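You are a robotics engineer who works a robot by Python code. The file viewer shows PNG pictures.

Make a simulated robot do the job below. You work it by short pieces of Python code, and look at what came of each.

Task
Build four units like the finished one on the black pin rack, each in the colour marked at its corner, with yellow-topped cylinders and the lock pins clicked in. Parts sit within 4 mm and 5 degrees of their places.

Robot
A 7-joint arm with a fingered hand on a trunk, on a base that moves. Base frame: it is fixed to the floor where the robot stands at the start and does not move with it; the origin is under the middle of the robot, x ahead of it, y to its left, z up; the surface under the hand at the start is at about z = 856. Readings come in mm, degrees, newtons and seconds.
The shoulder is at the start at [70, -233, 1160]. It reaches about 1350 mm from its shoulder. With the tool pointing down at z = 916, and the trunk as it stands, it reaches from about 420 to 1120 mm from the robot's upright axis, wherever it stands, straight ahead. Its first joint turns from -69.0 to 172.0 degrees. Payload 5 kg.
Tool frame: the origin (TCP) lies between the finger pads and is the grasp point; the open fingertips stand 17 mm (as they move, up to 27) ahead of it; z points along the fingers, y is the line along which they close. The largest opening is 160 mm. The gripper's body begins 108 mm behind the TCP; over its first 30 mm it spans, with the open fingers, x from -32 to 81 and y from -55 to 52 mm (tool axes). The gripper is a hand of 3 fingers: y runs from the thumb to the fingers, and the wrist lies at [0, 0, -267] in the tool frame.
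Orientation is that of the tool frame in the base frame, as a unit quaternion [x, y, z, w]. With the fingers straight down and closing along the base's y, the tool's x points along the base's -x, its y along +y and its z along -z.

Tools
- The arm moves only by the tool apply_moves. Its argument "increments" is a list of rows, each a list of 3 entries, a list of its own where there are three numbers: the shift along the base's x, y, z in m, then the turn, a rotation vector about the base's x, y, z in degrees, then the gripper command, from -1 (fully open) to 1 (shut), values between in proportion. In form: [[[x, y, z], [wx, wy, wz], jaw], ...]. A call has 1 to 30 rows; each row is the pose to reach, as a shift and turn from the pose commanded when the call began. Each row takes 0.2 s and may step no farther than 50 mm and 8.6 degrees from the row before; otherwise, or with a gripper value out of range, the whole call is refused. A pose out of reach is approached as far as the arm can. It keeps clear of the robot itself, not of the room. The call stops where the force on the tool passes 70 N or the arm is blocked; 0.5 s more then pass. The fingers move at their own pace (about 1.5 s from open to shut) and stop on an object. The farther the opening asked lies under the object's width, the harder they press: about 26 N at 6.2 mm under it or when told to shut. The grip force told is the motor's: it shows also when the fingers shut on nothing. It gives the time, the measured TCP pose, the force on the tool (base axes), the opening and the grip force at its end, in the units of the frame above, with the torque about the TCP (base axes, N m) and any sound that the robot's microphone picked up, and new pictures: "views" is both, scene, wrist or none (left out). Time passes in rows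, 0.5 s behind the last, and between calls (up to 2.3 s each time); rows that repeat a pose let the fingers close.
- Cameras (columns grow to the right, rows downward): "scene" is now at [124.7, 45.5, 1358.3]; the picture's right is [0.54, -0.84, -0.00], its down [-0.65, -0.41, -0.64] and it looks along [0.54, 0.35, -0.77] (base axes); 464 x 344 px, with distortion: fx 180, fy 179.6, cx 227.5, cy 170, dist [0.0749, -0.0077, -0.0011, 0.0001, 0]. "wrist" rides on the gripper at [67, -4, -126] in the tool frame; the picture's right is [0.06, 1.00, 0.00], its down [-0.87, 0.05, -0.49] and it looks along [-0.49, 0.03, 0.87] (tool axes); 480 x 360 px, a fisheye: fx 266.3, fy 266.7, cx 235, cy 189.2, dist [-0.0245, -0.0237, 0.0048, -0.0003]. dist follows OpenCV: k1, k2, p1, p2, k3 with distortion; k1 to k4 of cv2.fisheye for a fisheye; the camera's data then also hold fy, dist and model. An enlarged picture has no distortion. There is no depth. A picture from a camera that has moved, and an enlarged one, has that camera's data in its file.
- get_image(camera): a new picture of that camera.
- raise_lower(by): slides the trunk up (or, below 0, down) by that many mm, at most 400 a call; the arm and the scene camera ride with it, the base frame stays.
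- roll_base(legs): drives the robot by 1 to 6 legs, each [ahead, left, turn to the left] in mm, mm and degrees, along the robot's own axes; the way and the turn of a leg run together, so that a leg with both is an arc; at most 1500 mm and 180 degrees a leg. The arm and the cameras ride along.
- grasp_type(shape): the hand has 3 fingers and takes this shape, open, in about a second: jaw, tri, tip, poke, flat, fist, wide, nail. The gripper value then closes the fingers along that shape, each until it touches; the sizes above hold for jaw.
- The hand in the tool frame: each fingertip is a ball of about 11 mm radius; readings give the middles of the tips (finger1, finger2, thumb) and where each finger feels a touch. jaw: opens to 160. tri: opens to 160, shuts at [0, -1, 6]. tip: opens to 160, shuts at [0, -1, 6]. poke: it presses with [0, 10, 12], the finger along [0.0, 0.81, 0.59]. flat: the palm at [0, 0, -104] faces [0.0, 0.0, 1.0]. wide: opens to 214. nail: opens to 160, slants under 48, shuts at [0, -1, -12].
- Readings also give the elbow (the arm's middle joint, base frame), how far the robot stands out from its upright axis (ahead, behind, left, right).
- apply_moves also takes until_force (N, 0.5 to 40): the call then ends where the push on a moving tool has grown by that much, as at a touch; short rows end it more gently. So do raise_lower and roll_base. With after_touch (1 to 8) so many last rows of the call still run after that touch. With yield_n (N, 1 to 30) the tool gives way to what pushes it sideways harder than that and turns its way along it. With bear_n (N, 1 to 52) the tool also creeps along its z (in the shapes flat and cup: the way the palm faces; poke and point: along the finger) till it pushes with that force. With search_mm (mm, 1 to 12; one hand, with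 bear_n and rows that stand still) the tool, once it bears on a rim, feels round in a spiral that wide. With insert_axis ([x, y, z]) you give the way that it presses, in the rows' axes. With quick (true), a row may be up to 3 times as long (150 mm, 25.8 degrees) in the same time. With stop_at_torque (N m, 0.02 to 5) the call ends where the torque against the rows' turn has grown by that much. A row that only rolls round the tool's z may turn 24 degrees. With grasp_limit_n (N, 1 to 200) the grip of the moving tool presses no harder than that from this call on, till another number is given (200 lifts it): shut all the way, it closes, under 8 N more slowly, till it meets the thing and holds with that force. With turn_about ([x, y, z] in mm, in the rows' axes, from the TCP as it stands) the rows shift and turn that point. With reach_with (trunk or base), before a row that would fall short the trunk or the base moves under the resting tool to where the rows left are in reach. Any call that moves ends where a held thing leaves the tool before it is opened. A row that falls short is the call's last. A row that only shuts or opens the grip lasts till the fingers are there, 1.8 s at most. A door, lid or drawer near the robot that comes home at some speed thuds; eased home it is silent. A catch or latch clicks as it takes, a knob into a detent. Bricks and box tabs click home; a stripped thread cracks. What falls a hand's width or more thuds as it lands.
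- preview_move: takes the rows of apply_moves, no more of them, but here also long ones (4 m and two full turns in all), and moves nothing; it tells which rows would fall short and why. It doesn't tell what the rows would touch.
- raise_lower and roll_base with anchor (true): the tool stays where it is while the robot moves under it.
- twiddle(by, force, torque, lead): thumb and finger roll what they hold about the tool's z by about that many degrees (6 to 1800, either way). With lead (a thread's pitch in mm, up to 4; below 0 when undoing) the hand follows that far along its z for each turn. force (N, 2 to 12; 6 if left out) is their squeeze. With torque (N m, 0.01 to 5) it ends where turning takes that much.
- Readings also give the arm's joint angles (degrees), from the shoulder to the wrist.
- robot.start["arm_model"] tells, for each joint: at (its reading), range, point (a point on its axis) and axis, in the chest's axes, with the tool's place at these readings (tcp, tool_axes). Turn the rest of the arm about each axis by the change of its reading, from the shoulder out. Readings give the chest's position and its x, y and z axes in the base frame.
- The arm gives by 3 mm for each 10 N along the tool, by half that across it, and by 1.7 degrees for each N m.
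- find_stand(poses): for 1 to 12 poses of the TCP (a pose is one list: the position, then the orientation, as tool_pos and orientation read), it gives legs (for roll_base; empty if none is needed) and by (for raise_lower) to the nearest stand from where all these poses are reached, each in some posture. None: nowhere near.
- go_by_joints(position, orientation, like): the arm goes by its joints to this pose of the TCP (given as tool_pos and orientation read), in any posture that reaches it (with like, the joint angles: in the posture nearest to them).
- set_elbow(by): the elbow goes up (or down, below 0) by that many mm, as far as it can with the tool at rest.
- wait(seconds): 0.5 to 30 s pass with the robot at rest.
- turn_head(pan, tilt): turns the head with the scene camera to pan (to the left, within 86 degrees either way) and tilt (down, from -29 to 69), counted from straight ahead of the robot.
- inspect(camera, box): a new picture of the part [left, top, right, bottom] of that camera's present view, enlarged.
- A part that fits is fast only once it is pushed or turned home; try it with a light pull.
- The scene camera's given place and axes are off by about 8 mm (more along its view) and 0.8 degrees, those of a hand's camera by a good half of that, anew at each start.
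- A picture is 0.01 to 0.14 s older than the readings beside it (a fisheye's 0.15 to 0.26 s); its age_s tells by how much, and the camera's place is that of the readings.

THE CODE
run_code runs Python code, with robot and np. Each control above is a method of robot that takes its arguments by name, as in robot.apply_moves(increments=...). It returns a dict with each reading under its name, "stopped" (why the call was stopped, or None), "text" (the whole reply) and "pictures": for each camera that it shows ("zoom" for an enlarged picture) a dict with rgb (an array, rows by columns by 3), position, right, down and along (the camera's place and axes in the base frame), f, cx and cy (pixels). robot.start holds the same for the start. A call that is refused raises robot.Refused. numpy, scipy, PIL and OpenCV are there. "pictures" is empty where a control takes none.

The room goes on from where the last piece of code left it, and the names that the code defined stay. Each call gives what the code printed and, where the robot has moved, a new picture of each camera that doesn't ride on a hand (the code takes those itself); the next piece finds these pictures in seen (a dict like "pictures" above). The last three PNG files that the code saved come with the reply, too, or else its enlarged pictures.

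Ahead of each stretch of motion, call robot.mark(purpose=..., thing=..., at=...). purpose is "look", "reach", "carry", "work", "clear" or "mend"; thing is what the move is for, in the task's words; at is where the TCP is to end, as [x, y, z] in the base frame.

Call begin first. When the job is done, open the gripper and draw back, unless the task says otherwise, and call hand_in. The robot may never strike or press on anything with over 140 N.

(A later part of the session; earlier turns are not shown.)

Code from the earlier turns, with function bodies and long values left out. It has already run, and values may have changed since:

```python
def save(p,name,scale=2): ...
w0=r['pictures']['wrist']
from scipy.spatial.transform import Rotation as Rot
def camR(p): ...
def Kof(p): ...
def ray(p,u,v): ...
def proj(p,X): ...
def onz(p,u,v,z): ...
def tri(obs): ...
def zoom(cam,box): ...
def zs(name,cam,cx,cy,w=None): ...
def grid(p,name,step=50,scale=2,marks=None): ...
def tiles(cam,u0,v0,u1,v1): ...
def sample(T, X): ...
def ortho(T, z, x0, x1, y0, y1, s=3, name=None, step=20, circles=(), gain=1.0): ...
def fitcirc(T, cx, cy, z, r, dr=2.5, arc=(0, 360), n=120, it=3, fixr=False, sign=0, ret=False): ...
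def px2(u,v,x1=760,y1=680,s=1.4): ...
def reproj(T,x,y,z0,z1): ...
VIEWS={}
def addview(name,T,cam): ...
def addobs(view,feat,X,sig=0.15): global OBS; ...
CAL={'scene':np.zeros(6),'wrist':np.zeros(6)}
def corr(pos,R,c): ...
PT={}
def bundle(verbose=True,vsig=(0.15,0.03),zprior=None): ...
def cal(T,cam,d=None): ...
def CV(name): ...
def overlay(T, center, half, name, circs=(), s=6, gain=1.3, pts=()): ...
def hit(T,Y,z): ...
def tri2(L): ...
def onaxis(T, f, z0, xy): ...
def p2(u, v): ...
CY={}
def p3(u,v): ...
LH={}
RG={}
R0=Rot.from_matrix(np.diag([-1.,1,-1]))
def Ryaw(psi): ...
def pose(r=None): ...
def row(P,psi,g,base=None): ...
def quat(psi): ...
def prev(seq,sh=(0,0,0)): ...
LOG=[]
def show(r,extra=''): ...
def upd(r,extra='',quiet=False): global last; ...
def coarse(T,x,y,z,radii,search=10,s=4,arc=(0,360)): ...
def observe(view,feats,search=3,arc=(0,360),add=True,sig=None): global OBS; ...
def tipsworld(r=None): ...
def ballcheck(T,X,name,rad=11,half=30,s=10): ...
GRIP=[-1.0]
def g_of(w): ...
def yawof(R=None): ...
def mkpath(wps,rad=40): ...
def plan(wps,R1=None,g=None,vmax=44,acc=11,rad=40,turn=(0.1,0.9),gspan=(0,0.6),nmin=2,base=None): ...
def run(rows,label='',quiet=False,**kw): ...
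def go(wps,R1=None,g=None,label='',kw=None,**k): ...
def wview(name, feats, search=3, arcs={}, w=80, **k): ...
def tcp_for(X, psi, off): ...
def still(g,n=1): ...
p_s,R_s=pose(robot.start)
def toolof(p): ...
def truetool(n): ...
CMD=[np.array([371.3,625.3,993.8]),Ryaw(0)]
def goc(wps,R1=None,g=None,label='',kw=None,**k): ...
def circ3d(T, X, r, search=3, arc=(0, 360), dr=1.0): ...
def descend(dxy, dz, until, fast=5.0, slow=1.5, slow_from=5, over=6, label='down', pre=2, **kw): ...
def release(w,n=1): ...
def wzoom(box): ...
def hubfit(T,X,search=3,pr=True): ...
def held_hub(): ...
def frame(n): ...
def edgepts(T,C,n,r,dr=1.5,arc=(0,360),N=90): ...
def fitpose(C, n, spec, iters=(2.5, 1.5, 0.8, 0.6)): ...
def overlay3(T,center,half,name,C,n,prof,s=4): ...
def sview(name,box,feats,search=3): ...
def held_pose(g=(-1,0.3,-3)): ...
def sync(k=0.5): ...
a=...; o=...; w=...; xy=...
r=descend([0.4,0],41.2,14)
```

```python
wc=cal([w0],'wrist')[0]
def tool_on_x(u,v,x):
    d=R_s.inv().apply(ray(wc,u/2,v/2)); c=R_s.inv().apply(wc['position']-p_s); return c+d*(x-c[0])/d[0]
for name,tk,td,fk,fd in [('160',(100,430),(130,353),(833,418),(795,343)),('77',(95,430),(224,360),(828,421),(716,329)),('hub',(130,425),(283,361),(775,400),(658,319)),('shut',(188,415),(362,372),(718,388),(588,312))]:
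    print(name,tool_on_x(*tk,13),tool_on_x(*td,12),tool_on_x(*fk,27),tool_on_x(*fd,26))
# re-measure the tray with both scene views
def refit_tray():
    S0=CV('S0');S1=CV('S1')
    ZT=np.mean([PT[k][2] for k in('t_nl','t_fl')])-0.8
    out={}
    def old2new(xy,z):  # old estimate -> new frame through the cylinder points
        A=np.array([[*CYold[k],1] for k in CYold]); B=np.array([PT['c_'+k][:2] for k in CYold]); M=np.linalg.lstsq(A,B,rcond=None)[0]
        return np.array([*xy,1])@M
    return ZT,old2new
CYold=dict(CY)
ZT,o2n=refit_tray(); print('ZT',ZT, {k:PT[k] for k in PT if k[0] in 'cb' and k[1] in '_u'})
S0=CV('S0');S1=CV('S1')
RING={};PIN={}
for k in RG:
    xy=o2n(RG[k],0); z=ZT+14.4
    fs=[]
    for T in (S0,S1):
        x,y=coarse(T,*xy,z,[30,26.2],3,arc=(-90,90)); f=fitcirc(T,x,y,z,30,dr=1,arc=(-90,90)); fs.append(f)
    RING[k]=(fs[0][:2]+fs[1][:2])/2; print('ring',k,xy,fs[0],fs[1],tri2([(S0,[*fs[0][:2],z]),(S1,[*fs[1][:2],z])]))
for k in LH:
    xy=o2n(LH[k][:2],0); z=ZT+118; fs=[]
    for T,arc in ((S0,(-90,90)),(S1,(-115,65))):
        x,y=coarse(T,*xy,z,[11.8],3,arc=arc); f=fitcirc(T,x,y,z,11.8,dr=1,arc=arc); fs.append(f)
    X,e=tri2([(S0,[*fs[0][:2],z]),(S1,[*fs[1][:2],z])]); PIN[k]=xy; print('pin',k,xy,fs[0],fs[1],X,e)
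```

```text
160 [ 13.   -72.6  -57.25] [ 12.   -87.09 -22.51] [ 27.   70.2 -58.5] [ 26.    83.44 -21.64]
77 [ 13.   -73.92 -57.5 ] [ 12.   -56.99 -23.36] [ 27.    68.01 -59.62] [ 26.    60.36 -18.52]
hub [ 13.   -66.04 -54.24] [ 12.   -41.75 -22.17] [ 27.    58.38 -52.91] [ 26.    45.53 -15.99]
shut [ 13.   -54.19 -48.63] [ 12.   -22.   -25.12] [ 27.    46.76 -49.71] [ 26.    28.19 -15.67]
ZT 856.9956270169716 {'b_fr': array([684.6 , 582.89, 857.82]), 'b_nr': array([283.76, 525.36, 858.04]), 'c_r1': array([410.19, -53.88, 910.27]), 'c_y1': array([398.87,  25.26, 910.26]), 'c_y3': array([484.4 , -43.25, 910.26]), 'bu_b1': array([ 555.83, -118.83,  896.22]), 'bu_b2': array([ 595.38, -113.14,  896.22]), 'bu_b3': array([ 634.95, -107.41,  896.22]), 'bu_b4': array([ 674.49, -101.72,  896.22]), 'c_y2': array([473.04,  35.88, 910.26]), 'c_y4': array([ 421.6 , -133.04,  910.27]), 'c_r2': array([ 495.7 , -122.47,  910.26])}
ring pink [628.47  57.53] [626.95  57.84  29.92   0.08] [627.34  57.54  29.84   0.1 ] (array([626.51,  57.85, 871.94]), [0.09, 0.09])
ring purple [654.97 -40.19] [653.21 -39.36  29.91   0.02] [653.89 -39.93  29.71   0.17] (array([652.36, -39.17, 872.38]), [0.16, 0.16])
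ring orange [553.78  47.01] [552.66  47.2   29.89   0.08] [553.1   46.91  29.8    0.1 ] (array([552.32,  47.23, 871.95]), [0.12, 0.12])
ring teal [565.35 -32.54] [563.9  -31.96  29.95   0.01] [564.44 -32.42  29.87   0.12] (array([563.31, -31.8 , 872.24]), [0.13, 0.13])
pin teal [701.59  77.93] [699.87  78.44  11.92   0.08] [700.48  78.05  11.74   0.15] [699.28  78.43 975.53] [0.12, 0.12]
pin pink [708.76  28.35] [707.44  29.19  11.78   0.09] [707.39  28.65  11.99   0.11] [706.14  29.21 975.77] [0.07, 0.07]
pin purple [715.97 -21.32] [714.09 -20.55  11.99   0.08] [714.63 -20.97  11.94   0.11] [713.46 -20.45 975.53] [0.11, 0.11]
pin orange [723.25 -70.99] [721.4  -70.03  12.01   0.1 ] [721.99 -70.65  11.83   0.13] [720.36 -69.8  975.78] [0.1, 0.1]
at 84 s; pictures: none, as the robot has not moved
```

```python
RING={'pink':np.array([626.5,57.85]),'purple':np.array([652.4,-39.2]),'orange':np.array([552.3,47.2]),'teal':np.array([563.3,-31.8])}
PIN={'teal':np.array([699.3,78.4]),'pink':np.array([706.3,29.1]),'purple':np.array([713.4,-20.4]),'orange':np.array([720.4,-69.8])}
OBST={}
for k,v in RING.items(): OBST['ring_'+k]=[(*v,30,872)]
for k in ('y1','y2','y3','y4','r1','r2'): OBST['c_'+k]=[(*PT['c_'+k][:2],24.7,910.3)]
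for k in ('b1','b2','b3','b4'): OBST['bu_'+k]=[(*PT['bu_'+k][:2],12.2,896.3)]
for k,v in PIN.items(): OBST['pin_'+k]=[(*v,12,977)]
for k in ('teal','pink','orange','purple'):
    x,y=PT['p_'+k][:2]; OBST['unit_'+k]=[(x,y,85,896),(x,y,67.2,912.5),(x,y,25,936)]
def handpts(t):
    # t: |y| of the tips' middles
    ts=[6,31,50,91]
    I=lambda *v: np.array([np.interp(t,ts,[a[i] for a in v]) for i in range(2)])
    td=I((22,-25),(42,-22),(57,-23),(87,-22)); tk=I((54,-49),(66,-54),(74,-57),(73,-57))
    fd=I((28,-16),(45.5,-16),(60,-18.5),(83,-21)); fk=I((47,-50),(58,-53),(68,-60),(70,-58))
    P=[]
    def chain(x,sg,pts):
        for (a,ra),(b,rb) in zip(pts[:-1],pts[1:]):
            for u in np.linspace(0,1,7): q=np.array(a)*(1-u)+np.array(b)*u; P.append([x,sg*q[0],q[1],ra*(1-u)+rb*u])
    chain(0,-1,[((t+1,4.8),11.7),(td,14),(tk,16),((45,-104),17)])
    for x in (-15,15): chain(x,1,[((t,6.3),11),(fd,13),(fk,15),((45,-104),15)])
    for y in (-30,0,30): P.append([0,y,-135,35])
    P.append([70,-4,-135,28])
    return np.array(P)
def clearance(tcp,psi,t,skip=(),R=None):
    H=handpts(t); X=np.array(tcp)+(R or Ryaw(psi)).apply(H[:,:3]); best=(1e9,None)
    for k,L in OBST.items():
        if k in skip: continue
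        for x,y,r,zt in L:
            dh=np.hypot(X[:,0]-x,X[:,1]-y)-r; dz=X[:,2]-zt
            d=np.where((dh>0)&(dz>0),np.hypot(dh,dz),np.maximum(dh,dz))-H[:,3]
            if d.min()<best[0]: best=(d.min(),k)
    return best
def scan(xy,z,t,skip,yaws=range(-90,181,10)):
    return ' '.join(f"{p}:{clearance([*xy,z],p,t,skip)[0]:.0f}" for p in yaws)
for k,v in RING.items(): print(k,scan(v,874.5,46,['ring_'+k]))
print()
for k,v in RING.items(): print('alone',k,scan(v,874.5,46,['ring_'+q for q in RING]))
print()
for k in ('y1','y2','y3','y4'): print(k,scan(PT['c_'+k][:2],902,40,['c_'+k]+['ring_'+q for q in RING]))
print()
for k in ('b1','b2','b3','b4'): print(k,scan(PT['bu_'+k][:2],897,26,['bu_'+k]+['ring_'+q for q in RING]+['c_y1','c_y2','c_y3','c_y4']))
print()
for k,v in PIN.items(): print(k,scan(v,975,26,['pin_'+k]))
```

```text
pink -90:-18 -80:-15 -70:-14 -60:-19 -50:-11 -40:1 -30:11 -20:16 -10:15 0:13 10:10 20:10 30:13 40:8 50:-0 60:-9 70:-15 80:-14 90:-12 100:-20 110:-22 120:-14 130:-11 140:-5 150:3 160:5 170:6 180:5
purple -90:-23 -80:-20 -70:-15 -60:-26 -50:-17 -40:-7 -30:-7 -20:-8 -10:-9 0:-4 10:-10 20:-13 30:-9 40:-1 50:-8 60:-20 70:-22 80:-10 90:-10 100:-20 110:-25 120:-14 130:-6 140:-13 150:-14 160:-10 170:-9 180:-16
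orange -90:-16 -80:-16 -70:-15 -60:-14 -50:-11 -40:-5 -30:3 -20:2 -10:-5 0:-8 10:-9 20:-7 30:-2 40:5 50:7 60:-4 70:-13 80:-18 90:-18 100:-15 110:-18 120:-18 130:-10 140:0 150:-4 160:-9 170:-11 180:-10
teal -90:-16 -80:-16 -70:-15 -60:-7 -50:3 -40:3 -30:-4 -20:-9 -10:-11 0:-10 10:-7 20:-11 30:-11 40:-8 50:-1 60:-4 70:-13 80:-18 90:-18 100:-15 110:-18 120:-18 130:-10 140:-0 150:5 160:2 170:-5 180:-8

alone pink -90:-18 -80:-15 -70:-14 -60:-19 -50:-11 -40:1 -30:11 -20:16 -10:15 0:16 10:16 20:15 30:17 40:15 50:2 60:-9 70:-15 80:-10 90:-7 100:-20 110:-22 120:-9 130:3 140:8 150:5 160:5 170:6 180:5
alone purple -90:-23 -80:-20 -70:-15 -60:-26 -50:-17 -40:-7 -30:-7 -20:-8 -10:-9 0:-4 10:-10 20:-13 30:-9 40:-1 50:-8 60:-20 70:-22 80:-10 90:-10 100:-20 110:-25 120:-14 130:-6 140:-13 150:-14 160:-10 170:-9 180:-16
alone orange -90:-16 -80:-16 -70:-15 -60:-7 -50:3 -40:9 -30:10 -20:15 -10:23 0:33 10:37 20:34 30:26 40:17 50:7 60:-4 70:-13 80:-18 90:-18 100:-15 110:-18 120:-18 130:-10 140:0 150:11 160:11 170:15 180:22
alone teal -90:-16 -80:-16 -70:-15 -60:-7 -50:3 -40:9 -30:10 -20:10 -10:5 0:5 10:8 20:5 30:6 40:11 50:7 60:-4 70:-13 80:-18 90:-18 100:-15 110:-18 120:-18 130:-10 140:-0 150:5 160:2 170:4 180:3

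y1 -90:-10 -80:-7 -70:-11 -60:-11 -50:-8 -40:-1 -30:7 -20:7 -10:2 0:-2 10:-3 20:-1 30:4 40:10 50:17 60:11 70:3 80:-3 90:-7 100:-8 110:-5 120:-1 130:6 140:8 150:0 160:-5 170:-7 180:-6
y2 -90:-7 -80:-8 -70:-5 -60:-1 -50:6 -40:13 -30:15 -20:7 -10:2 0:-2 10:-3 20:-1 30:4 40:10 50:4 60:-4 70:-10 80:-11 90:-10 100:-7 110:-11 120:-11 130:-8 140:-1 150:0 160:-5 170:-7 180:-6
y3 -90:-6 -80:-8 -70:-5 -60:-1 -50:6 -40:8 -30:0 -20:-5 -10:-7 0:-6 10:-4 20:-7 30:-7 40:-4 50:3 60:-4 70:-10 80:-11 90:-10 100:-7 110:-11 120:-11 130:-8 140:-1 150:0 160:-5 170:-7 180:-6
y4 -90:-10 -80:-8 -70:-11 -60:-11 -50:-8 -40:-1 -30:0 -20:-5 -10:-7 0:-6 10:-4 20:-7 30:-7 40:-4 50:3 60:10 70:3 80:-3 90:-7 100:-8 110:-5 120:-1 130:6 140:13 150:15 160:8 170:2 180:-2

b1 -90:-12 -80:-12 -70:-11 -60:-13 -50:-13 -40:-12 -30:-7 -20:-2 -10:3 0:9 10:13 20:8 30:3 40:-4 50:-11 60:-14 70:-16 80:-15 90:-14 100:-14 110:-16 120:-16 130:-14 140:-9 150:-2 160:4 170:10 180:15
b2 -90:-12 -80:-12 -70:-11 -60:-13 -50:-13 -40:-12 -30:-7 -20:-2 -10:3 0:9 10:12 20:7 30:2 40:-4 50:-9 60:-13 70:-13 80:-13 90:-12 100:-12 110:-11 120:-13 130:-13 140:-12 150:-7 160:-2 170:3 180:9
b3 -90:-12 -80:-12 -70:-11 -60:-13 -50:-13 -40:-12 -30:-7 -20:-2 -10:3 0:9 10:12 20:7 30:2 40:-4 50:-9 60:-13 70:-13 80:-13 90:-12 100:-12 110:-11 120:-13 130:-13 140:-12 150:-7 160:-2 170:3 180:9
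b4 -90:-12 -80:-18 -70:-26 -60:-17 -50:-17 -40:-27 -30:-18 -20:-9 -10:-0 0:7 10:12 20:7 30:2 40:-4 50:-9 60:-13 70:-13 80:-13 90:-10 100:-7 110:-14 120:-23 130:-23 140:-14 150:-7 160:-2 170:3 180:9

teal -90:16 -80:21 -70:27 -60:23 -50:18 -40:13 -30:8 -20:3 -10:-1 0:-4 10:-5 20:-3 30:-0 40:4 50:10 60:15 70:20 80:25 90:25 100:19 110:14 120:9 130:4 140:-2 150:-7 160:-9 170:-9 180:-6
pink -90:16 -80:19 -70:14 -60:9 -50:4 -40:-2 -30:-7 -20:-9 -10:-9 0:-6 10:-5 20:-8 30:-9 40:-9 50:-5 60:1 70:6 80:11 90:16 100:20 110:14 120:9 130:4 140:-1 150:-6 160:-9 170:-9 180:-6
purple -90:16 -80:20 -70:14 -60:9 -50:4 -40:-1 -30:-6 -20:-9 -10:-9 0:-6 10:-5 20:-7 30:-9 40:-8 50:-5 60:1 70:6 80:11 90:16 100:20 110:14 120:9 130:4 140:-1 150:-7 160:-9 170:-9 180:-6
orange -90:25 -80:20 -70:14 -60:9 -50:4 -40:-1 -30:-7 -20:-9 -10:-9 0:-6 10:-3 20:-7 30:-9 40:-8 50:-5 60:1 70:6 80:11 90:16 100:22 110:27 120:23 130:18 140:13 150:8 160:3 170:-1 180:-4
at 84 s; pictures: none, as the robot has not moved
```

```python
def tip_t(g): return 11+40*(1-g)
def pathcheck(rows,base,skip=(),held=None,t=None):
    # held: (radius, depth of its bottom below the TCP)
    p0,Ra=base; worst=(1e9,None,None); worsth=(1e9,None,None); prev=(np.zeros(3),np.zeros(3),GRIP[0])
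    for i,rw in enumerate(rows):
        cur=(np.array(rw[0])*1000,np.array(rw[1]),rw[2])
        for u in (0.33,0.67,1):
            P=p0+prev[0]*(1-u)+cur[0]*u; R=Rot.from_rotvec(prev[1]*(1-u)+cur[1]*u,degrees=True)*Ra; g=prev[2]*(1-u)+cur[2]*u
            c,k=clearance(P,0,t or tip_t(g),skip,R)
            if c<worst[0]: worst=(round(float(c),1),k,i)
            if held:
                for kk,L in OBST.items():
                    if kk in skip: continue
                    for x,y,r,zt in L:
                        dh=np.hypot(P[0]-x,P[1]-y)-r-held[0]; dz=P[2]-held[1]-zt; d=np.hypot(dh,dz) if dh>0 and dz>0 else max(dh,dz)
                        if d<worsth[0]: worsth=(round(float(d),1),kk,i)
        prev=cur
    return worst,worsth
def gox(wps,R1=None,g=None,skip=(),held=None,t=None,minc=3,label='',kw=None,dry=False,**k):
    rows=plan(wps,R1,g,base=tuple(CMD),**k)
    c=pathcheck(rows,tuple(CMD),skip,held,t); pv=robot.preview_move(increments=rows)['text'].split('\n')[0]
    print('  clear',c,len(rows),pv[:150])
    if dry: return
    assert c[0][0]>=minc and c[1][0]>=minc and pv.startswith('every'),'not clear'
    r=goc(wps,R1,g,label,kw,**k); sync(0.4); return r
for k,sk in (('orange',['pink']),('teal',['pink','orange'])):
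    print(k,scan(RING[k],874.5,44.5,['ring_'+q for q in sk+[k]],range(-50,61,5)))
print('pink',scan(RING['pink'],874.5,44.5,['ring_pink'],range(-50,61,5)))
xy=tcp_for(RING['pink'],30,(-0.5,1.0))
robot.mark(purpose='clear',thing='teal base',at=[394,395,985.0])
release(68)
robot.mark(purpose='reach',thing='pink ring',at=[*map(float,xy),874.5])
gox([[CMD[0][0],CMD[0][1],990],[xy[0]-3,xy[1]+3,990],[*xy,915]],30,g_of(68),skip=['unit_teal'],rad=[35,50],vmax=44,acc=10,turn=(0.12,0.8))
w=robot.get_image(camera='wrist')['pictures']['wrist']; save(w,'a.png')
```

```text
orange -50:3 -45:9 -40:9 -35:9 -30:10 -25:6 -20:2 -15:-1 -10:-4 -5:-6 0:-7 5:-8 10:-8 15:-8 20:-6 25:-4 30:-1 35:2 40:5 45:9 50:7 55:1 60:-4
teal -50:3 -45:8 -40:9 -35:9 -30:10 -25:12 -20:10 -15:8 -10:6 -5:5 0:6 5:8 10:8 15:6 20:6 25:6 30:7 35:9 40:12 45:12 50:6 55:1 60:-4
pink -50:-10 -45:-5 -40:1 -35:6 -30:11 -25:15 -20:17 -15:16 -10:16 -5:16 0:14 5:12 10:11 15:11 20:11 25:12 30:14 35:12 40:8 45:4 50:-0 55:-4 60:-9
  clear ((25.0, 'pin_purple', 15), (1000000000.0, None, None)) 16 every row is in reach
 (16 rows) | stopped: None | clock=90.2 tool_pos=[625.2, 57.1, 913.8] orientation=[-0.261, 0.965, 0.003, -0.001] force=[0.2, -0.6, -0.2] torque=[0.05, 0.01, 0.02] finger_gap=67.0 grasp_force=0.1 fingertips=[[15.9, 44.4, 5.8], [-15.1, 44.4, 6.3], [0.2, -45.5, 4.4]]
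     {"joints allow a turn about the tool's z of": [140.0, -200.0]}
   cmd [626.57  56.73 915.  ] meas-cmd [-1.37  0.37 -1.2 ] [0.3  0.2  0.27]
at 90 s; pictures: scene, a.png
```

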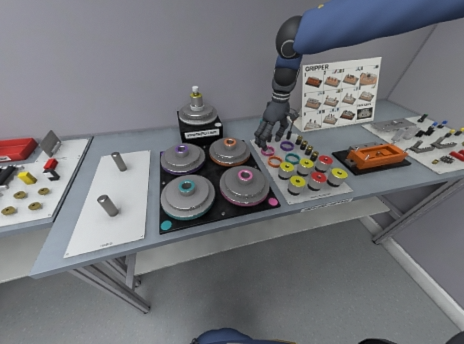

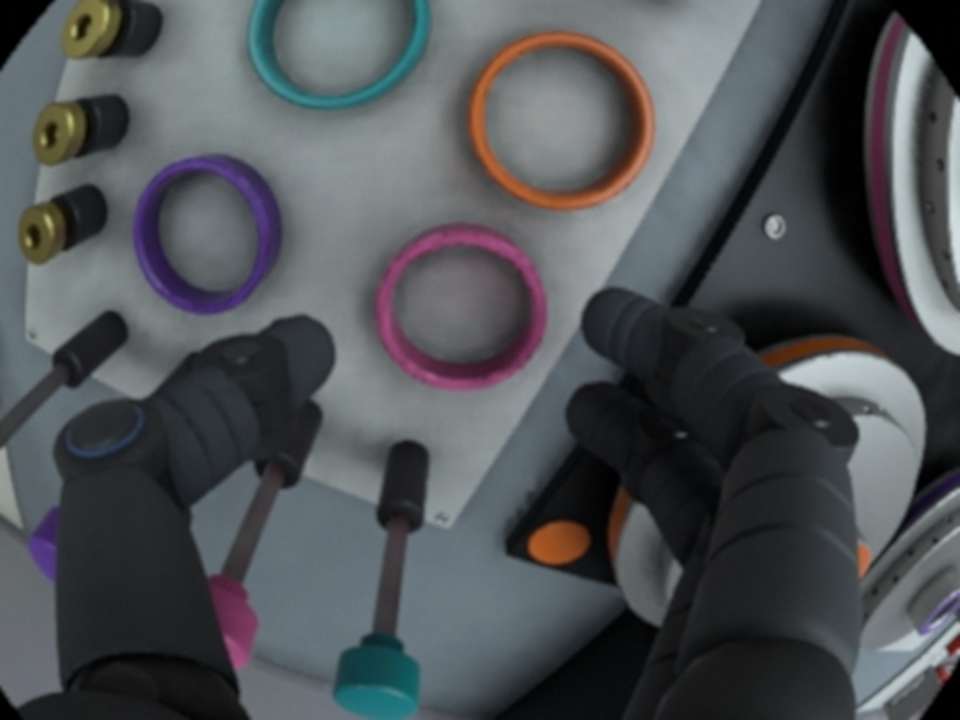

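```python
_=wview('W7',['d_orange','sc_right','t_fl','bu_b2','bu_b3','bu_b4'],4)
bundle(verbose=False,vsig=(0.7,0.1)); print(CAL)
p,R=truetool('W7'); print(p,VIEWS['W7']['d'])
VIEWS['W7']['T']+=[zoom('wrist',[178,100,284,206]),zoom('wrist',[225,8,335,118]),zoom('wrist',[55,68,155,168]),zoom('wrist',[115,0,225,110])]
T=CV('W7')
for k,v in RING.items():
    for r in (26.3,29.7):
        f=fitcirc(T,*v,872,r,dr=1.2,arc=(0,360) if k!='teal' else (-60,120)); print(k,r,f)
ortho(T,872,585,670,15,100,9,'a.png',10)
```

```text
W7 d_orange off [-0.91 -2.5 ] r [14.81] rms [0.01] 
W7 sc_right off [ 1.39 -1.97] r [4.27] rms [0.02] 
W7 t_fl off [-0.56 -1.68] r [2.89] rms [0.09] 
W7 bu_b2 off [0.43 2.14] r [5.0] rms [0.02] 
W7 bu_b3 off [-0.32  1.99] r [5.04] rms [0.01] 
W7 bu_b4 off [-0.95  1.77] r [5.03] rms [0.02] 
{'scene': array([ 3.72, -0.83,  6.63, -0.  , -0.83,  0.64]), 'wrist': array([ 5.15, -1.97, -2.26, -0.18,  0.27,  0.26])}
[625.35  57.2  913.47] [ 0.17  0.64 -2.03  0.01 -0.01  0.03]
pink 26.3 [626.26  58.31  25.8    0.18]
pink 29.7 [626.6   57.7   29.8    0.01]
purple 26.3 [652.48 -39.01  25.59   0.1 ]
purple 29.7 [652.78 -39.04  29.82   0.02]
orange 26.3 [552.26  47.72  26.01   0.11]
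orange 29.7 [552.8   47.04  29.78   0.01]
teal 26.3 [563.62 -31.42  25.82   0.08]
teal 29.7 [563.44 -31.67  29.62   0.13]
at 90 s; pictures: a.png
```

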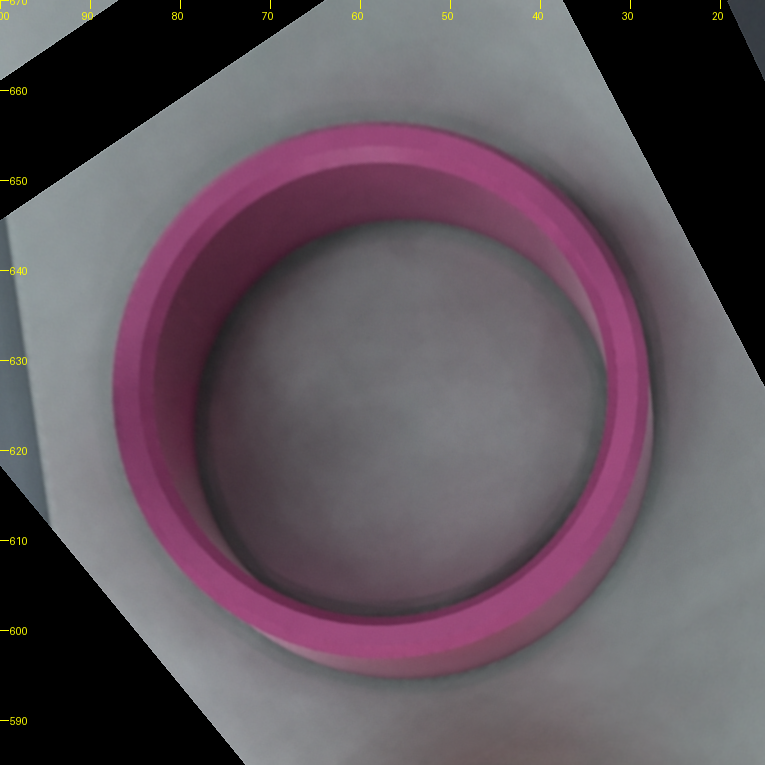

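```python
RING.update(pink=np.array([626.6,57.7]),purple=np.array([652.7,-39.05]),orange=np.array([552.7,47.1]),teal=np.array([563.45,-31.7]))
CMD[0]=0.5*(CMD[0]+p)
xy=tcp_for(RING['pink'],30,(-0.5,1.0)); d=xy-CMD[0][:2]; print(d)
r=descend(d,CMD[0][2]-874.3,2.5,over=3,slow_from=4)
r=run(still(1.0),'shut',grasp_limit_n=14)
w=robot.get_image(camera='wrist')['pictures']['wrist']; save(w,'a.png')
```

```text
[ 0.98 -0.45]
down | stopped: stopped in row 12: the force on the tool changed by as much as was asked; the commanded pose now lies on the row's line, as far along as the tool got | clock=93.0 tool_pos=[627.3, 56.7, 874.7] orientation=[-0.261, 0.965, 0.003, 0.0] force=[-0.6, -0.4, 0.5] torque=[0.01, -0.01, 0.04] finger_gap=67.4 grasp_force=0.1 fingertips=[[15.9, 44.4, 5.8], [-15.1, 44.4, 6.3], [0.2, -45.5, 4.4]]
     {"joints allow a turn about the tool's z of": [140.0, -200.0], 'stopped in row 12': "the force on the tool changed by as much as was asked; the commanded pose now lies on the row's line, as far along as the tool got"}
shut | stopped: None | clock=94.1 tool_pos=[628.9, 56.1, 874.3] orientation=[-0.261, 0.965, 0.003, 0.0] force=[0.1, -0.3, 0.9] torque=[0.09, 0.02, -0.02] finger_gap=51.6 grasp_force=14.1 fingertips=[[14.9, 36.6, 6.5], [-15.1, 37.6, 6.4], [0.0, -36.8, 5.2]]
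     {'mean force': [-0.3, 0.17, 0.99], 'touch': [[12.4, 28.6, 6.1], [-12.0, 32.1, 8.7], [-1.5, -27.1, 5.1]], "joints allow a turn about the tool's z of": [140.0, -200.0]}
at 94 s; pictures: scene, a.png
```

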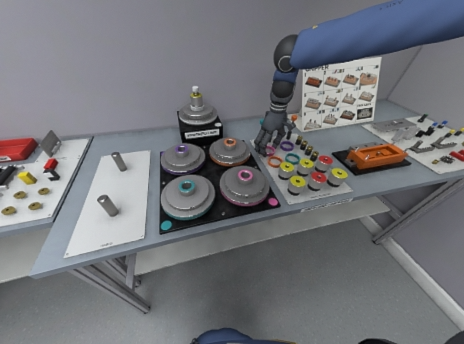

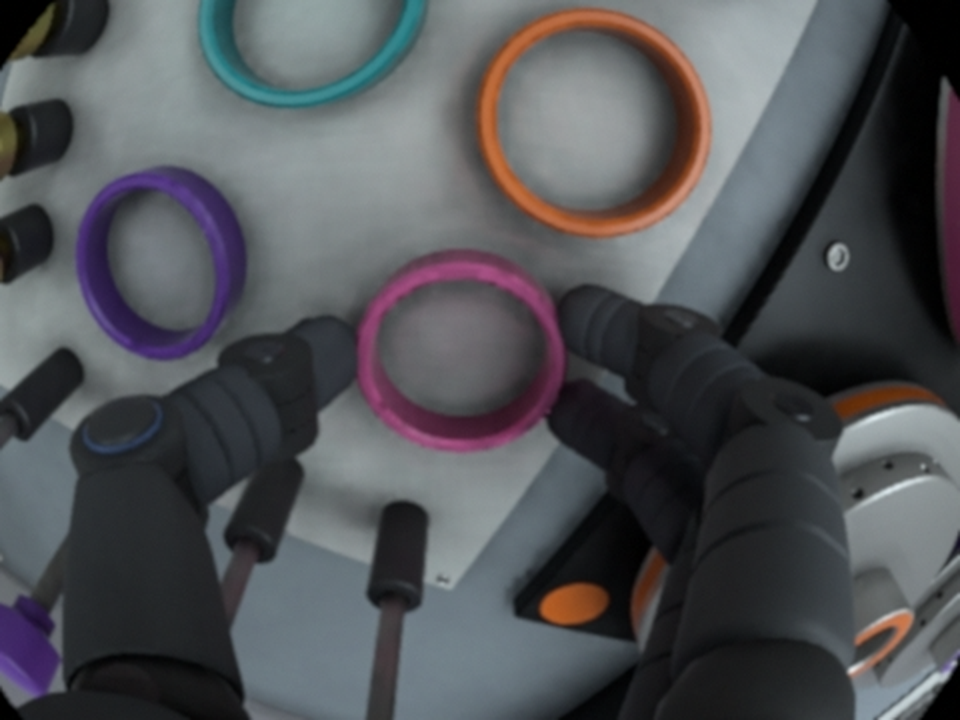

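```python
def held_ring(g=(-0.5,1.0,2.5)):
    T,(p,R)=wzoom([170,112,295,237]); X=p+R.apply(g)
    X[:2]=coarse(T,X[0],X[1],X[2],[25.8,29.8],4)
    f=fitcirc(T,X[0],X[1],X[2],29.8,dr=0.9); f2=fitcirc(T,f[0],f[1],X[2],25.8,dr=0.9)
    o=R.inv().apply(np.array([f[0],f[1],X[2]])-p); print('  ring in tool',o,'r',f[2:],'inner',f2[:2]-f[:2],f2[2:]); return o
o=held_ring()
del OBST['ring_pink']; sync(0.4)
P=PT['p_pink']; xy=tcp_for(P,30,o)
robot.mark(purpose='carry',thing='pink ring',at=[*map(float,xy),930.0])
gox([[CMD[0][0],CMD[0][1],975],[xy[0]+3,xy[1]-2,980],[*xy,963]],held=(30,18),t=37,rad=[55,25],vmax=42,acc=10)
w=robot.get_image(camera='wrist')['pictures']['wrist']; save(w,'a.png')
o=held_ring()
```

```text
ring in tool [-0.08  0.36  2.5 ] r [29.76  0.08] inner [-0.35  0.08] [25.62  0.1 ]
  clear ((14.2, 'unit_pink', 12), (9.0, 'unit_pink', 12)) 13 every row is in reach
 (13 rows) | stopped: None | clock=97.1 tool_pos=[421.4, 201.4, 962.7] orientation=[-0.261, 0.965, 0.002, 0.0] force=[0.8, 0.0, -0.8] torque=[0.01, 0.0, -0.03] finger_gap=50.5 grasp_force=13.9 fingertips=[[14.9, 36.6, 6.5], [-15.1, 37.6, 6.4], [-0.1, -35.1, 4.5]]
     {'touch': [[12.1, 28.8, 6.0], [-12.7, 31.0, 6.4], [-1.8, -26.0, 5.3]], "joints allow a turn about the tool's z of": [110.0, -230.0]}
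   cmd [422.28 202.9  963.  ] meas-cmd [-0.88 -1.5  -0.3 ] [0.22 0.06 0.27]
  ring in tool [-0.92  1.29  2.5 ] r [30.1   0.09] inner [-0.36 -0.29] [25.83  0.11]
at 97 s; pictures: scene, a.png
```

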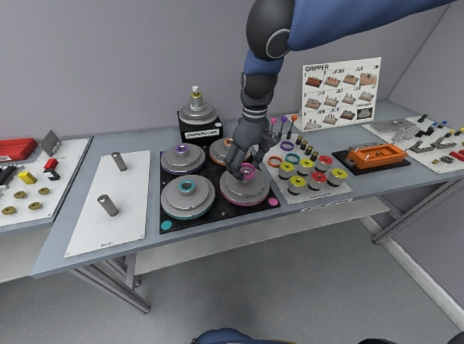

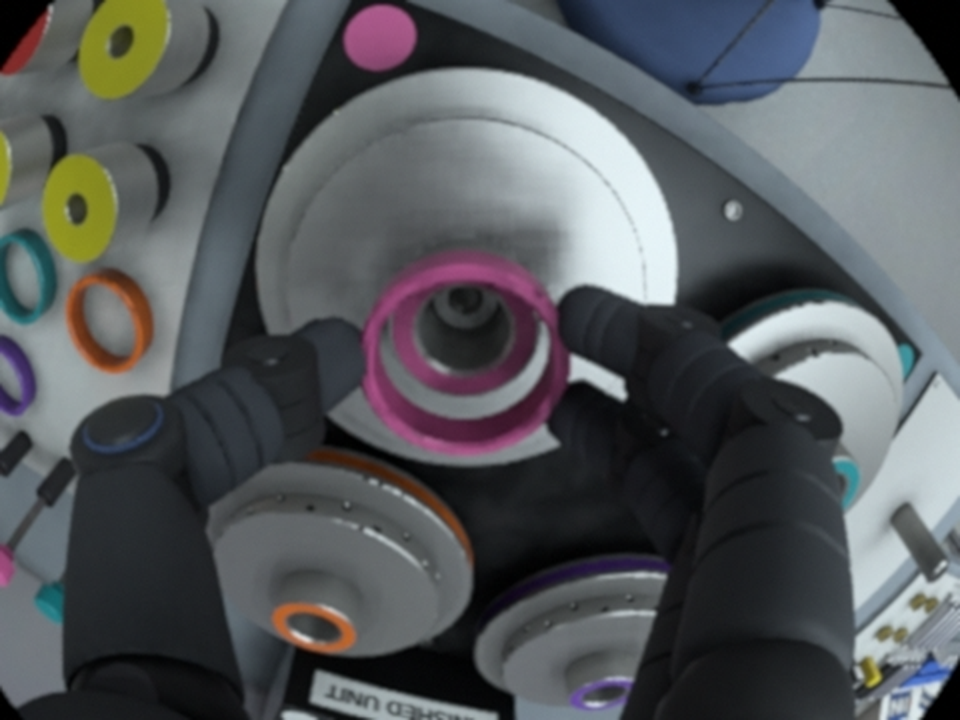

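```python
_=wview('W8',['d_pink','sc_near','c_y1','c_y2'],4)
bundle(verbose=False,vsig=(0.7,0.1)); print(CAL)
VIEWS['W8']['T']+=[zoom('wrist',[170,112,295,237])]
T=CV('W8')[-1:]; p,R=truetool('W8'); print(p,VIEWS['W8']['d'])
P=PT['p_pink']
print('hub',fitcirc(T,P[0],P[1],935.7,23.5,dr=1.2,arc=(-60,120)),fitcirc(T,P[0],P[1],935.7,16.8,dr=1.2,arc=(-90,150)),P)
C,n,rr,e=fitpose(p+R.apply(o),[0,0,1.],[(T,0,29.8,(-70,130),False),(T,-1.3,25.65,(150,270),False),(T,-13.7,25.65,(-30,90),False),(T,-14.5,30,(170,250),False)],iters=(1.5,1,0.7))
print(C,np.degrees(n[:2]),rr,e,'tool',R.inv().apply(C-p))
overlay3(T,C,(40,40),'a.png',C,n,[(0,29.8),(-1.3,25.65),(-13.7,25.65),(-14.5,30)],s=11)
```

```text
W8 d_pink off [-1.18  0.49] r [14.96] rms [0.01] 
W8 sc_near off [-1.32  0.07] r [4.37] rms [0.01] 
W8 c_y1 off [-1.2   0.93] r [7.4, 24.39] rms [0.09, 0.05] [-0.05  0.1 ]
W8 c_y2 off [-1.79  1.09] r [7.43, 24.34] rms [0.02, 0.08] [-0.14  0.05]
{'scene': array([ 4.04, -0.47,  6.52, -0.  , -0.83,  0.63]), 'wrist': array([ 4.74, -2.22, -2.28, -0.18,  0.28,  0.25])}
[421.17 201.53 964.17] [-0.39  0.64 -0.3   0.04  0.08  0.02]
hub [422.17 202.76  23.27   0.01] [422.   202.72  16.71   0.03] [421.91 202.82 906.46]
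[421.35 202.82 962.45] [0.34 1.39] [29.79 26.44 25.53 30.01] 0.01742702699860388 tool [-0.79  1.01  1.73]
at 97 s; pictures: a.png
```

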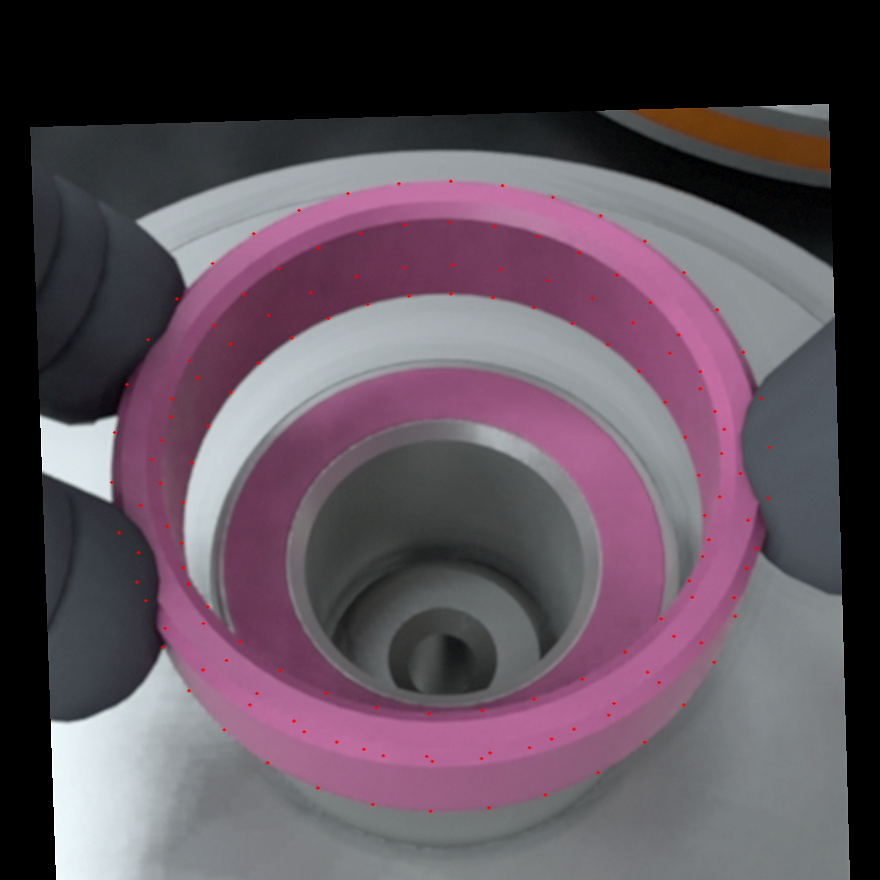

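```python
CMD[0]=0.5*(CMD[0]+p)
r=descend([0.7,0.2],35.3,5,over=3,slow_from=4); sync()
w=robot.get_image(camera='wrist')['pictures']['wrist']; save(w,'a.png')
```

```text
down | stopped: stopped in row 11: the force on the tool changed by as much as was asked; the commanded pose now lies on the row's line, as far along as the tool got | clock=99.8 tool_pos=[422.1, 203.5, 929.7] orientation=[-0.261, 0.965, 0.003, 0.0] force=[1.1, -2.1, 1.2] torque=[0.04, 0.0, 0.01] finger_gap=50.6 grasp_force=14.0 fingertips=[[15.8, 35.9, 4.8], [-14.9, 36.5, 5.8], [0.1, -35.6, 5.2]]
     {'touch': [[11.7, 28.0, 5.5], [-12.2, 31.0, 7.3], [-1.5, -26.8, 5.8]], "joints allow a turn about the tool's z of": [110.0, -230.0], 'stopped in row 11': "the force on the tool changed by as much as was asked; the commanded pose now lies on the row's line, as far along as the tool got"}
at 100 s; pictures: scene, a.png
```

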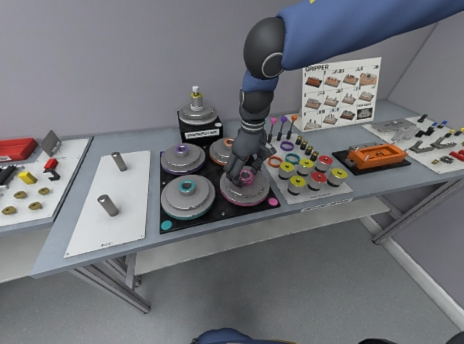

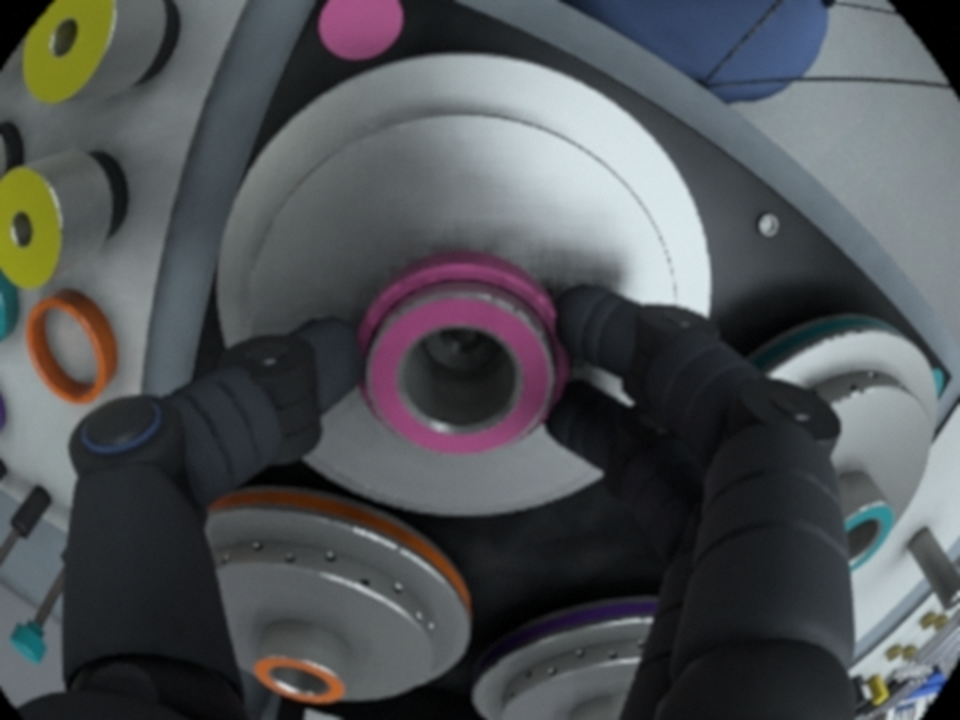

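```python
def ring_on(k): x,y=PT['p_'+k][:2]; OBST['unit_'+k].append((x,y,30,927.3))
def pick_ring(k,psi,frm,zt=975):
    xy=tcp_for(RING[k],psi,(-0.5,1.0))
    robot.mark(purpose='reach',thing=k+' ring',at=[*map(float,xy),874.5])
    gox([[CMD[0][0],CMD[0][1],zt],[*xy,zt],[*xy,880]],psi,g_of(67),skip=['unit_'+frm,'ring_'+k],rad=[25,40],vmax=42,acc=10,turn=(0.15,0.7))
    r=descend(xy-CMD[0][:2],CMD[0][2]-874.3,2.5,over=3,slow_from=6)
    r=run(still(1.0),'shut',grasp_limit_n=14); sync(0.4)
    w=robot.get_image(camera='wrist')['pictures']['wrist']; save(w,'a.png')
ring_on('pink')
robot.mark(purpose='clear',thing='pink ring',at=[422,203,975.0])
release(68)
pick_ring('orange',45,'pink')
```

```text
clear ((9.2, 'ring_teal', 11), (1000000000.0, None, None)) 12 every row is in reach
 (12 rows) | stopped: None | clock=104.1 tool_pos=[552.4, 45.6, 878.9] orientation=[-0.383, 0.924, 0.002, -0.002] force=[-0.2, 0.0, 0.3] torque=[-0.01, 0.03, -0.01] finger_gap=67.9 grasp_force=0.0 fingertips=[[14.6, 44.4, 5.8], [-15.0, 45.3, 6.5], [0.1, -45.7, 4.8]]
     {"joints allow a turn about the tool's z of": [150.0, -190.0]}
   cmd [553.05  46.04 880.  ] meas-cmd [-0.65 -0.44 -1.1 ] [0.12 0.3  0.03]
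down | stopped: stopped in row 5: the force on the tool changed by as much as was asked; the commanded pose now lies on the row's line, as far along as the tool got | clock=105.6 tool_pos=[554.0, 47.9, 875.5] orientation=[-0.383, 0.924, 0.002, -0.002] force=[-0.3, 0.1, 0.2] torque=[0.01, 0.0, 0.01] finger_gap=68.1 grasp_force=0.1 fingertips=[[14.6, 44.4, 5.8], [-15.1, 44.0, 6.4], [0.1, -45.7, 4.8]]
     {"joints allow a turn about the tool's z of": [150.0, -190.0], 'stopped in row 5': "the force on the tool changed by as much as was asked; the commanded pose now lies on the row's line, as far along as the tool got"}
shut | stopped: None | clock=107.1 tool_pos=[554.0, 48.0, 875.6] orientation=[-0.383, 0.924, 0.002, -0.002] force=[-0.3, -0.2, 1.4] torque=[0.05, 0.02, 0.01] finger_gap=50.9 grasp_force=13.5 fingertips=[[14.9, 36.6, 5.7], [-14.4, 36.3, 5.9], [-0.2, -36.8, 5.2]]
     {'mean force': [-0.1, -0.05, 0.49], 'touch': [[11.4, 30.6, 6.9], [-11.7, 28.5, 6.7], [0.9, -28.1, 5.7]], "joints allow a turn about the tool's z of": [150.0, -190.0]}
at 107 s; pictures: scene, a.png
```

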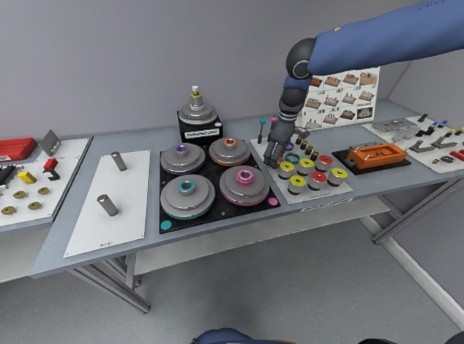

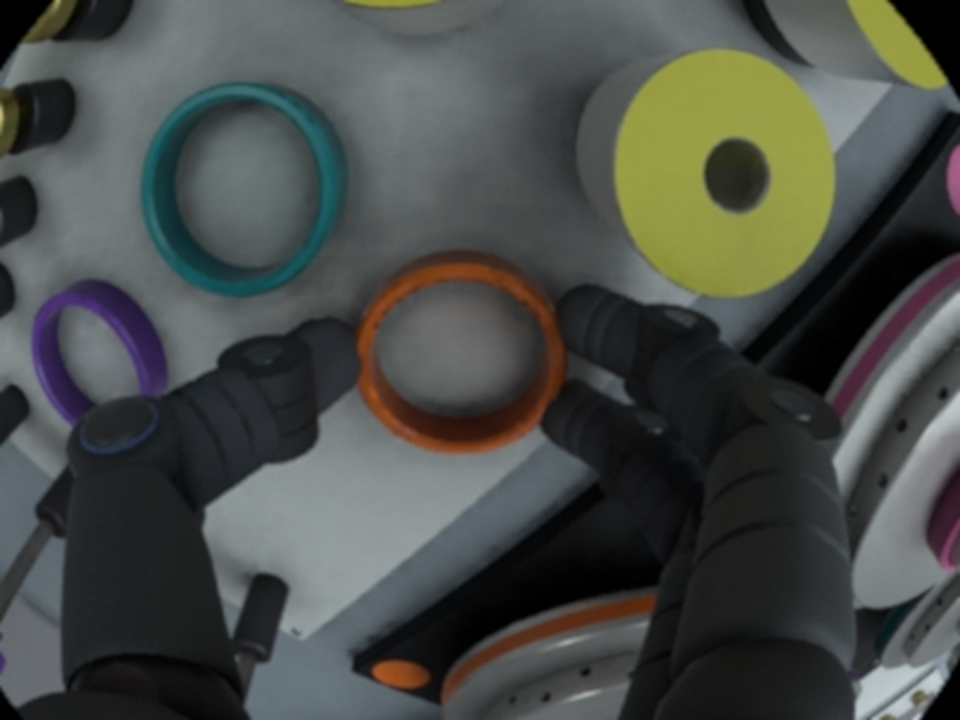

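```python
def ring_pose(T,p,R,o,psi):
    a=lambda lo,hi:(lo+psi-30,hi+psi-30)
    X=p+R.apply(o); X[:2]=coarse(T,X[0],X[1],X[2],[29.8],3)
    C,n,rr,e=fitpose(X,[0,0,1.],[(T,0,29.8,a(-70,130),False),(T,0,26.6,a(150,270),True),(T,-13.7,25.55,a(-30,90),False),(T,-14.5,30,a(170,250),False)],iters=(1.5,1,0.7))
    print('  ring',C,'tilt',np.degrees(n[:2]),rr,round(e,3),'tool',R.inv().apply(C-p)); return C,n
def carry_ring(k,psi):
    o=held_ring(); OBST.pop('ring_'+k,None)
    P=PT['p_'+k]; xy=tcp_for(P,psi,(-0.7,0.9))
    robot.mark(purpose='carry',thing=k+' ring',at=[*map(float,xy),930.0])
    gox([[CMD[0][0],CMD[0][1],975],[*xy,982],[*xy,963]],psi,held=(30,18),t=37,rad=[45,25],vmax=42,acc=10)
    return ring_meas(k,psi)
def ring_meas(k,psi):
    T,(p,R)=wzoom([170,112,295,237]); P=PT['p_'+k]
    C,n=ring_pose(T,p,R,(-0.7,0.9,2.0),psi)
    zh=935.5+(p[2]-CMD[0][2])
    x,y=coarse(T,P[0],P[1],zh,[16.75,23.4],4,arc=(psi-90,psi+90))
    f1=fitcirc(T,x,y,zh,23.4,dr=0.8,arc=(psi-90,psi+90)); f2=fitcirc(T,x,y,zh,16.75,dr=0.8,arc=(psi-120,psi+120))
    B=C-15*n; d=f2[:2]-B[:2]; print('  hub',f1,f2,'d',d,'by readings',P[:2]-(pose()[0]+B-p)[:2])
    overlay3(T,C,(40,40),'a.png',C,n,[(0,29.8),(-13.7,25.55),(-14.5,30)],s=9)
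    return d,B[2]-(zh-23.3)
d,dz=carry_ring('orange',45); print(d,dz)
```

```text
ring in tool [-0.35 -0.25  2.49] r [29.95  0.07] inner [0.05 0.04] [25.44  0.07]
  clear ((11.4, 'c_y2', 0), (9.0, 'unit_orange', 11)) 12 every row is in reach
 (12 rows) | stopped: None | clock=109.9 tool_pos=[615.1, 228.2, 961.0] orientation=[-0.383, 0.924, 0.002, -0.001] force=[0.4, -0.1, -0.6] torque=[0.01, 0.03, -0.02] finger_gap=50.5 grasp_force=14.5 fingertips=[[15.0, 36.1, 7.2], [-14.4, 36.3, 5.9], [-0.2, -36.8, 5.2]]
     {'touch': [[10.5, 28.7, 6.6], [-12.8, 28.3, 6.2], [1.2, -28.4, 4.8]], "joints allow a turn about the tool's z of": [140.0, -210.0]}
   cmd [614.1  229.27 963.  ] meas-cmd [ 1.   -1.07 -2.  ] [0.17 0.19 0.03]
  ring [614.95 228.51 957.99] tilt [-0.02  0.98] [29.81 26.65 25.54 30.  ] 0.011 tool [-0.62 -0.27  2.2 ]
  hub [615.08 229.81  23.37   0.01] [614.96 229.74  16.82   0.02] d [0.   1.48] by readings [-1.77  2.2 ]
[0.   1.48] 32.80067928263736
at 110 s; pictures: scene, a.png
```

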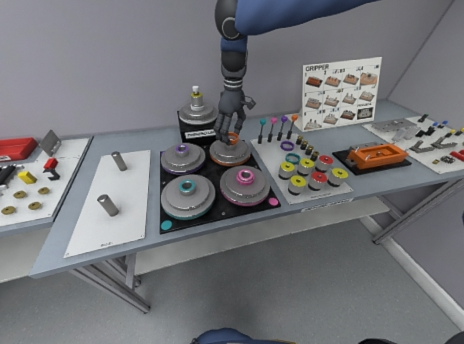

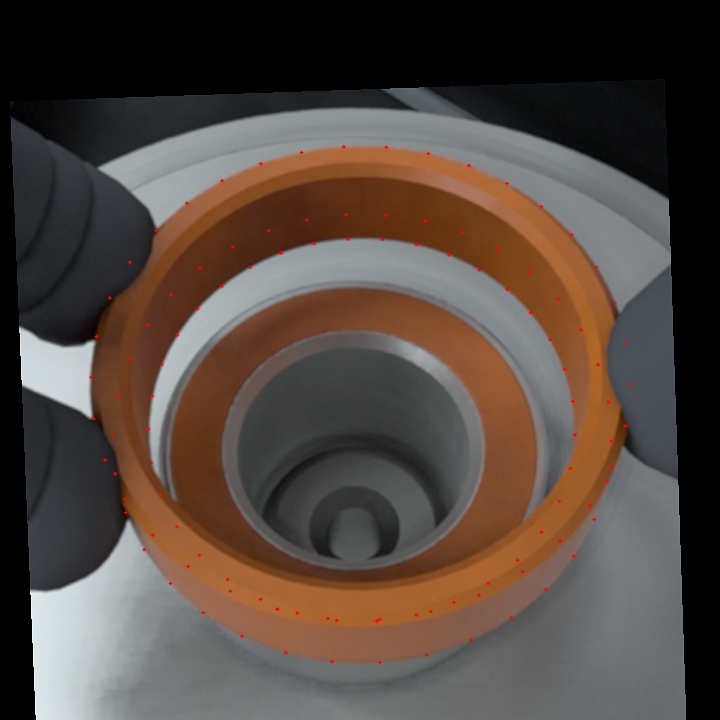

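```python
r=descend([-0.3,1.6],dz,5,over=3,slow_from=4); sync()
if r['tool_pos'][2]<932.5:
    ring_on('orange')
    robot.mark(purpose='clear',thing='orange ring',at=[614,230,975.0])
    release(68)
    pick_ring('teal',42,'orange')
```

```text
down | stopped: stopped in row 10: the force on the tool changed by as much as was asked; the commanded pose now lies on the row's line, as far along as the tool got | clock=112.5 tool_pos=[616.2, 230.6, 929.0] orientation=[-0.383, 0.924, 0.002, -0.002] force=[0.6, 0.3, 1.7] torque=[0.04, 0.08, 0.01] finger_gap=50.2 grasp_force=14.5 fingertips=[[14.9, 36.1, 6.6], [-14.4, 36.3, 5.9], [-0.2, -36.8, 5.2]]
     {'touch': [[12.0, 29.9, 8.4], [-12.2, 28.4, 6.8], [0.8, -28.3, 5.1]], "joints allow a turn about the tool's z of": [140.0, -210.0], 'stopped in row 10': "the force on the tool changed by as much as was asked; the commanded pose now lies on the row's line, as far along as the tool got"}
  clear ((14.0, 'c_y2', 13), (1000000000.0, None, None)) 14 every row is in reach
 (14 rows) | stopped: stopped in row 2: the held thing left the tool; the commanded pose is now the measured one | clock=114.8 tool_pos=[616.5, 230.6, 929.0] orientation=[-0.383, 0.924, 0.002, -0.002] force=[-0.8, 0.4, 1.6] torque=[0.06, 0.05, 0.03] finger_gap=69.3 grasp_force=0.0 fingertips=[[15.3, 44.3, 6.5], [-15.1, 43.0, 6.0], [0.8, -47.3, 4.9]]
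     {'touch': [None, [-14.8, 44.8, 19.0], None], "joints allow a turn about the tool's z of": [140.0, -210.0], 'stopped in row 2': 'the held thing left the tool; the commanded pose is now the measured one'}
clock: 114.8
tool_pos: [616.5, 230.6, 929.0]
orientation: [-0.383, 0.924, 0.002, -0.002]
force: [-0.8, 0.4, 1.6]
torque: [0.06, 0.05, 0.03]
finger_gap: 69.3
grasp_force: 0.0
shape: jaw
fingertips: [[15.3, 44.3, 6.5], [-15.1, 43.0, 6.0], [0.8, -47.3, 4.9]]
touch: [-, [-14.8, 44.8, 19.0], -]
joint angles: [120.1, 26.2, -118.1, 104.3, -70.0, 22.6, 30.0]
elbow: [387.1, -117.5, 1407.0]
joints allow a turn about the tool's z of: [140.0, -210.0]
trunk travel left (down, up): [-552.0, 388.0]
robot x, y, heading: [-139.9, 335.8, -0.7]
stands out: [829.0, 280.0, 280.0, 546.0]
chest position: [-132.2, 333.5, 1161.0]
chest axes: [[0.9999, -0.0095, -0.0046], [0.0095, 1.0, 0.003], [0.0046, -0.003, 1.0]]
head pan, tilt: [-5.9, 44.0]
stopped in row 2: the held thing left the tool; the commanded pose is now the measured one
   cmd [616.5 230.6 929. ] meas-cmd [0. 0. 0.] [0.12 0.3  0.03]
Traceback (most recent call last):
  File "code59", line 7, in <module>
    pick_ring('teal',42,'orange')
    ~~~~~~~~~^^^^^^^^^^^^^^^^^^^^
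  File "code57", line 7, in pick_ring
    r=descend(xy-CMD[0][:2],CMD[0][2]-874.3,2.5,over=3,slow_from=6)
  File "code30", line 20, in descend
    r=run(rows,label,until_force=until,**kw)
  File "code24", line 39, in run
    r=robot.apply_moves(increments=rows,**kw); GRIP[0]=rows[-1][2]
Refused: row 1 steps farther than a row can; nothing moved
at 115 s; pictures: scene
```

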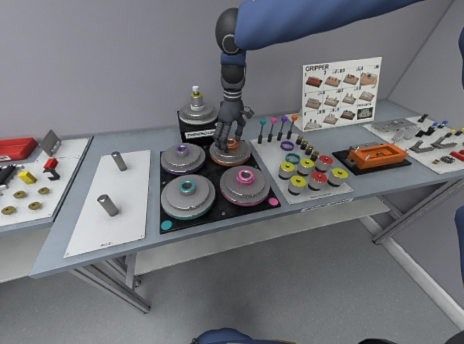

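```python
print(LOG[-2]['text'])
w=robot.get_image(camera='wrist')['pictures']['wrist']; save(w,'a.png')
z=zoom('scene',[200,118,262,164]); save(z,'b.png')
```

```text
clock: 114.0
tool_pos: [616.2, 230.6, 928.8]
orientation: [-0.383, 0.924, 0.002, -0.002]
force: [0.2, 0.3, 1.0]
mean force: [0.14, -0.06, 1.48]
torque: [0.01, 0.02, -0.01]
finger_gap: 70.9
grasp_force: 13.5
shape: jaw
fingertips: [[15.3, 46.8, 5.8], [-15.7, 48.7, 7.1], [0.0, -45.3, 5.0]]
touch: [[13.9, 48.4, 19.1], -, [-2.8, -51.4, 17.2]]
joint angles: [120.2, 26.2, -118.1, 104.4, -69.9, 22.6, 30.0]
elbow: [387.1, -117.5, 1407.0]
joints allow a turn about the tool's z of: [140.0, -210.0]
trunk travel left (down, up): [-552.0, 388.0]
robot x, y, heading: [-139.9, 335.8, -0.7]
stands out: [829.0, 280.0, 280.0, 547.0]
chest position: [-132.1, 333.4, 1160.9]
chest axes: [[0.9999, -0.0095, -0.0047], [0.0095, 1.0, 0.0031], [0.0047, -0.0031, 1.0]]
head pan, tilt: [-5.9, 44.0]
at 115 s; pictures: a.png, b.png
```

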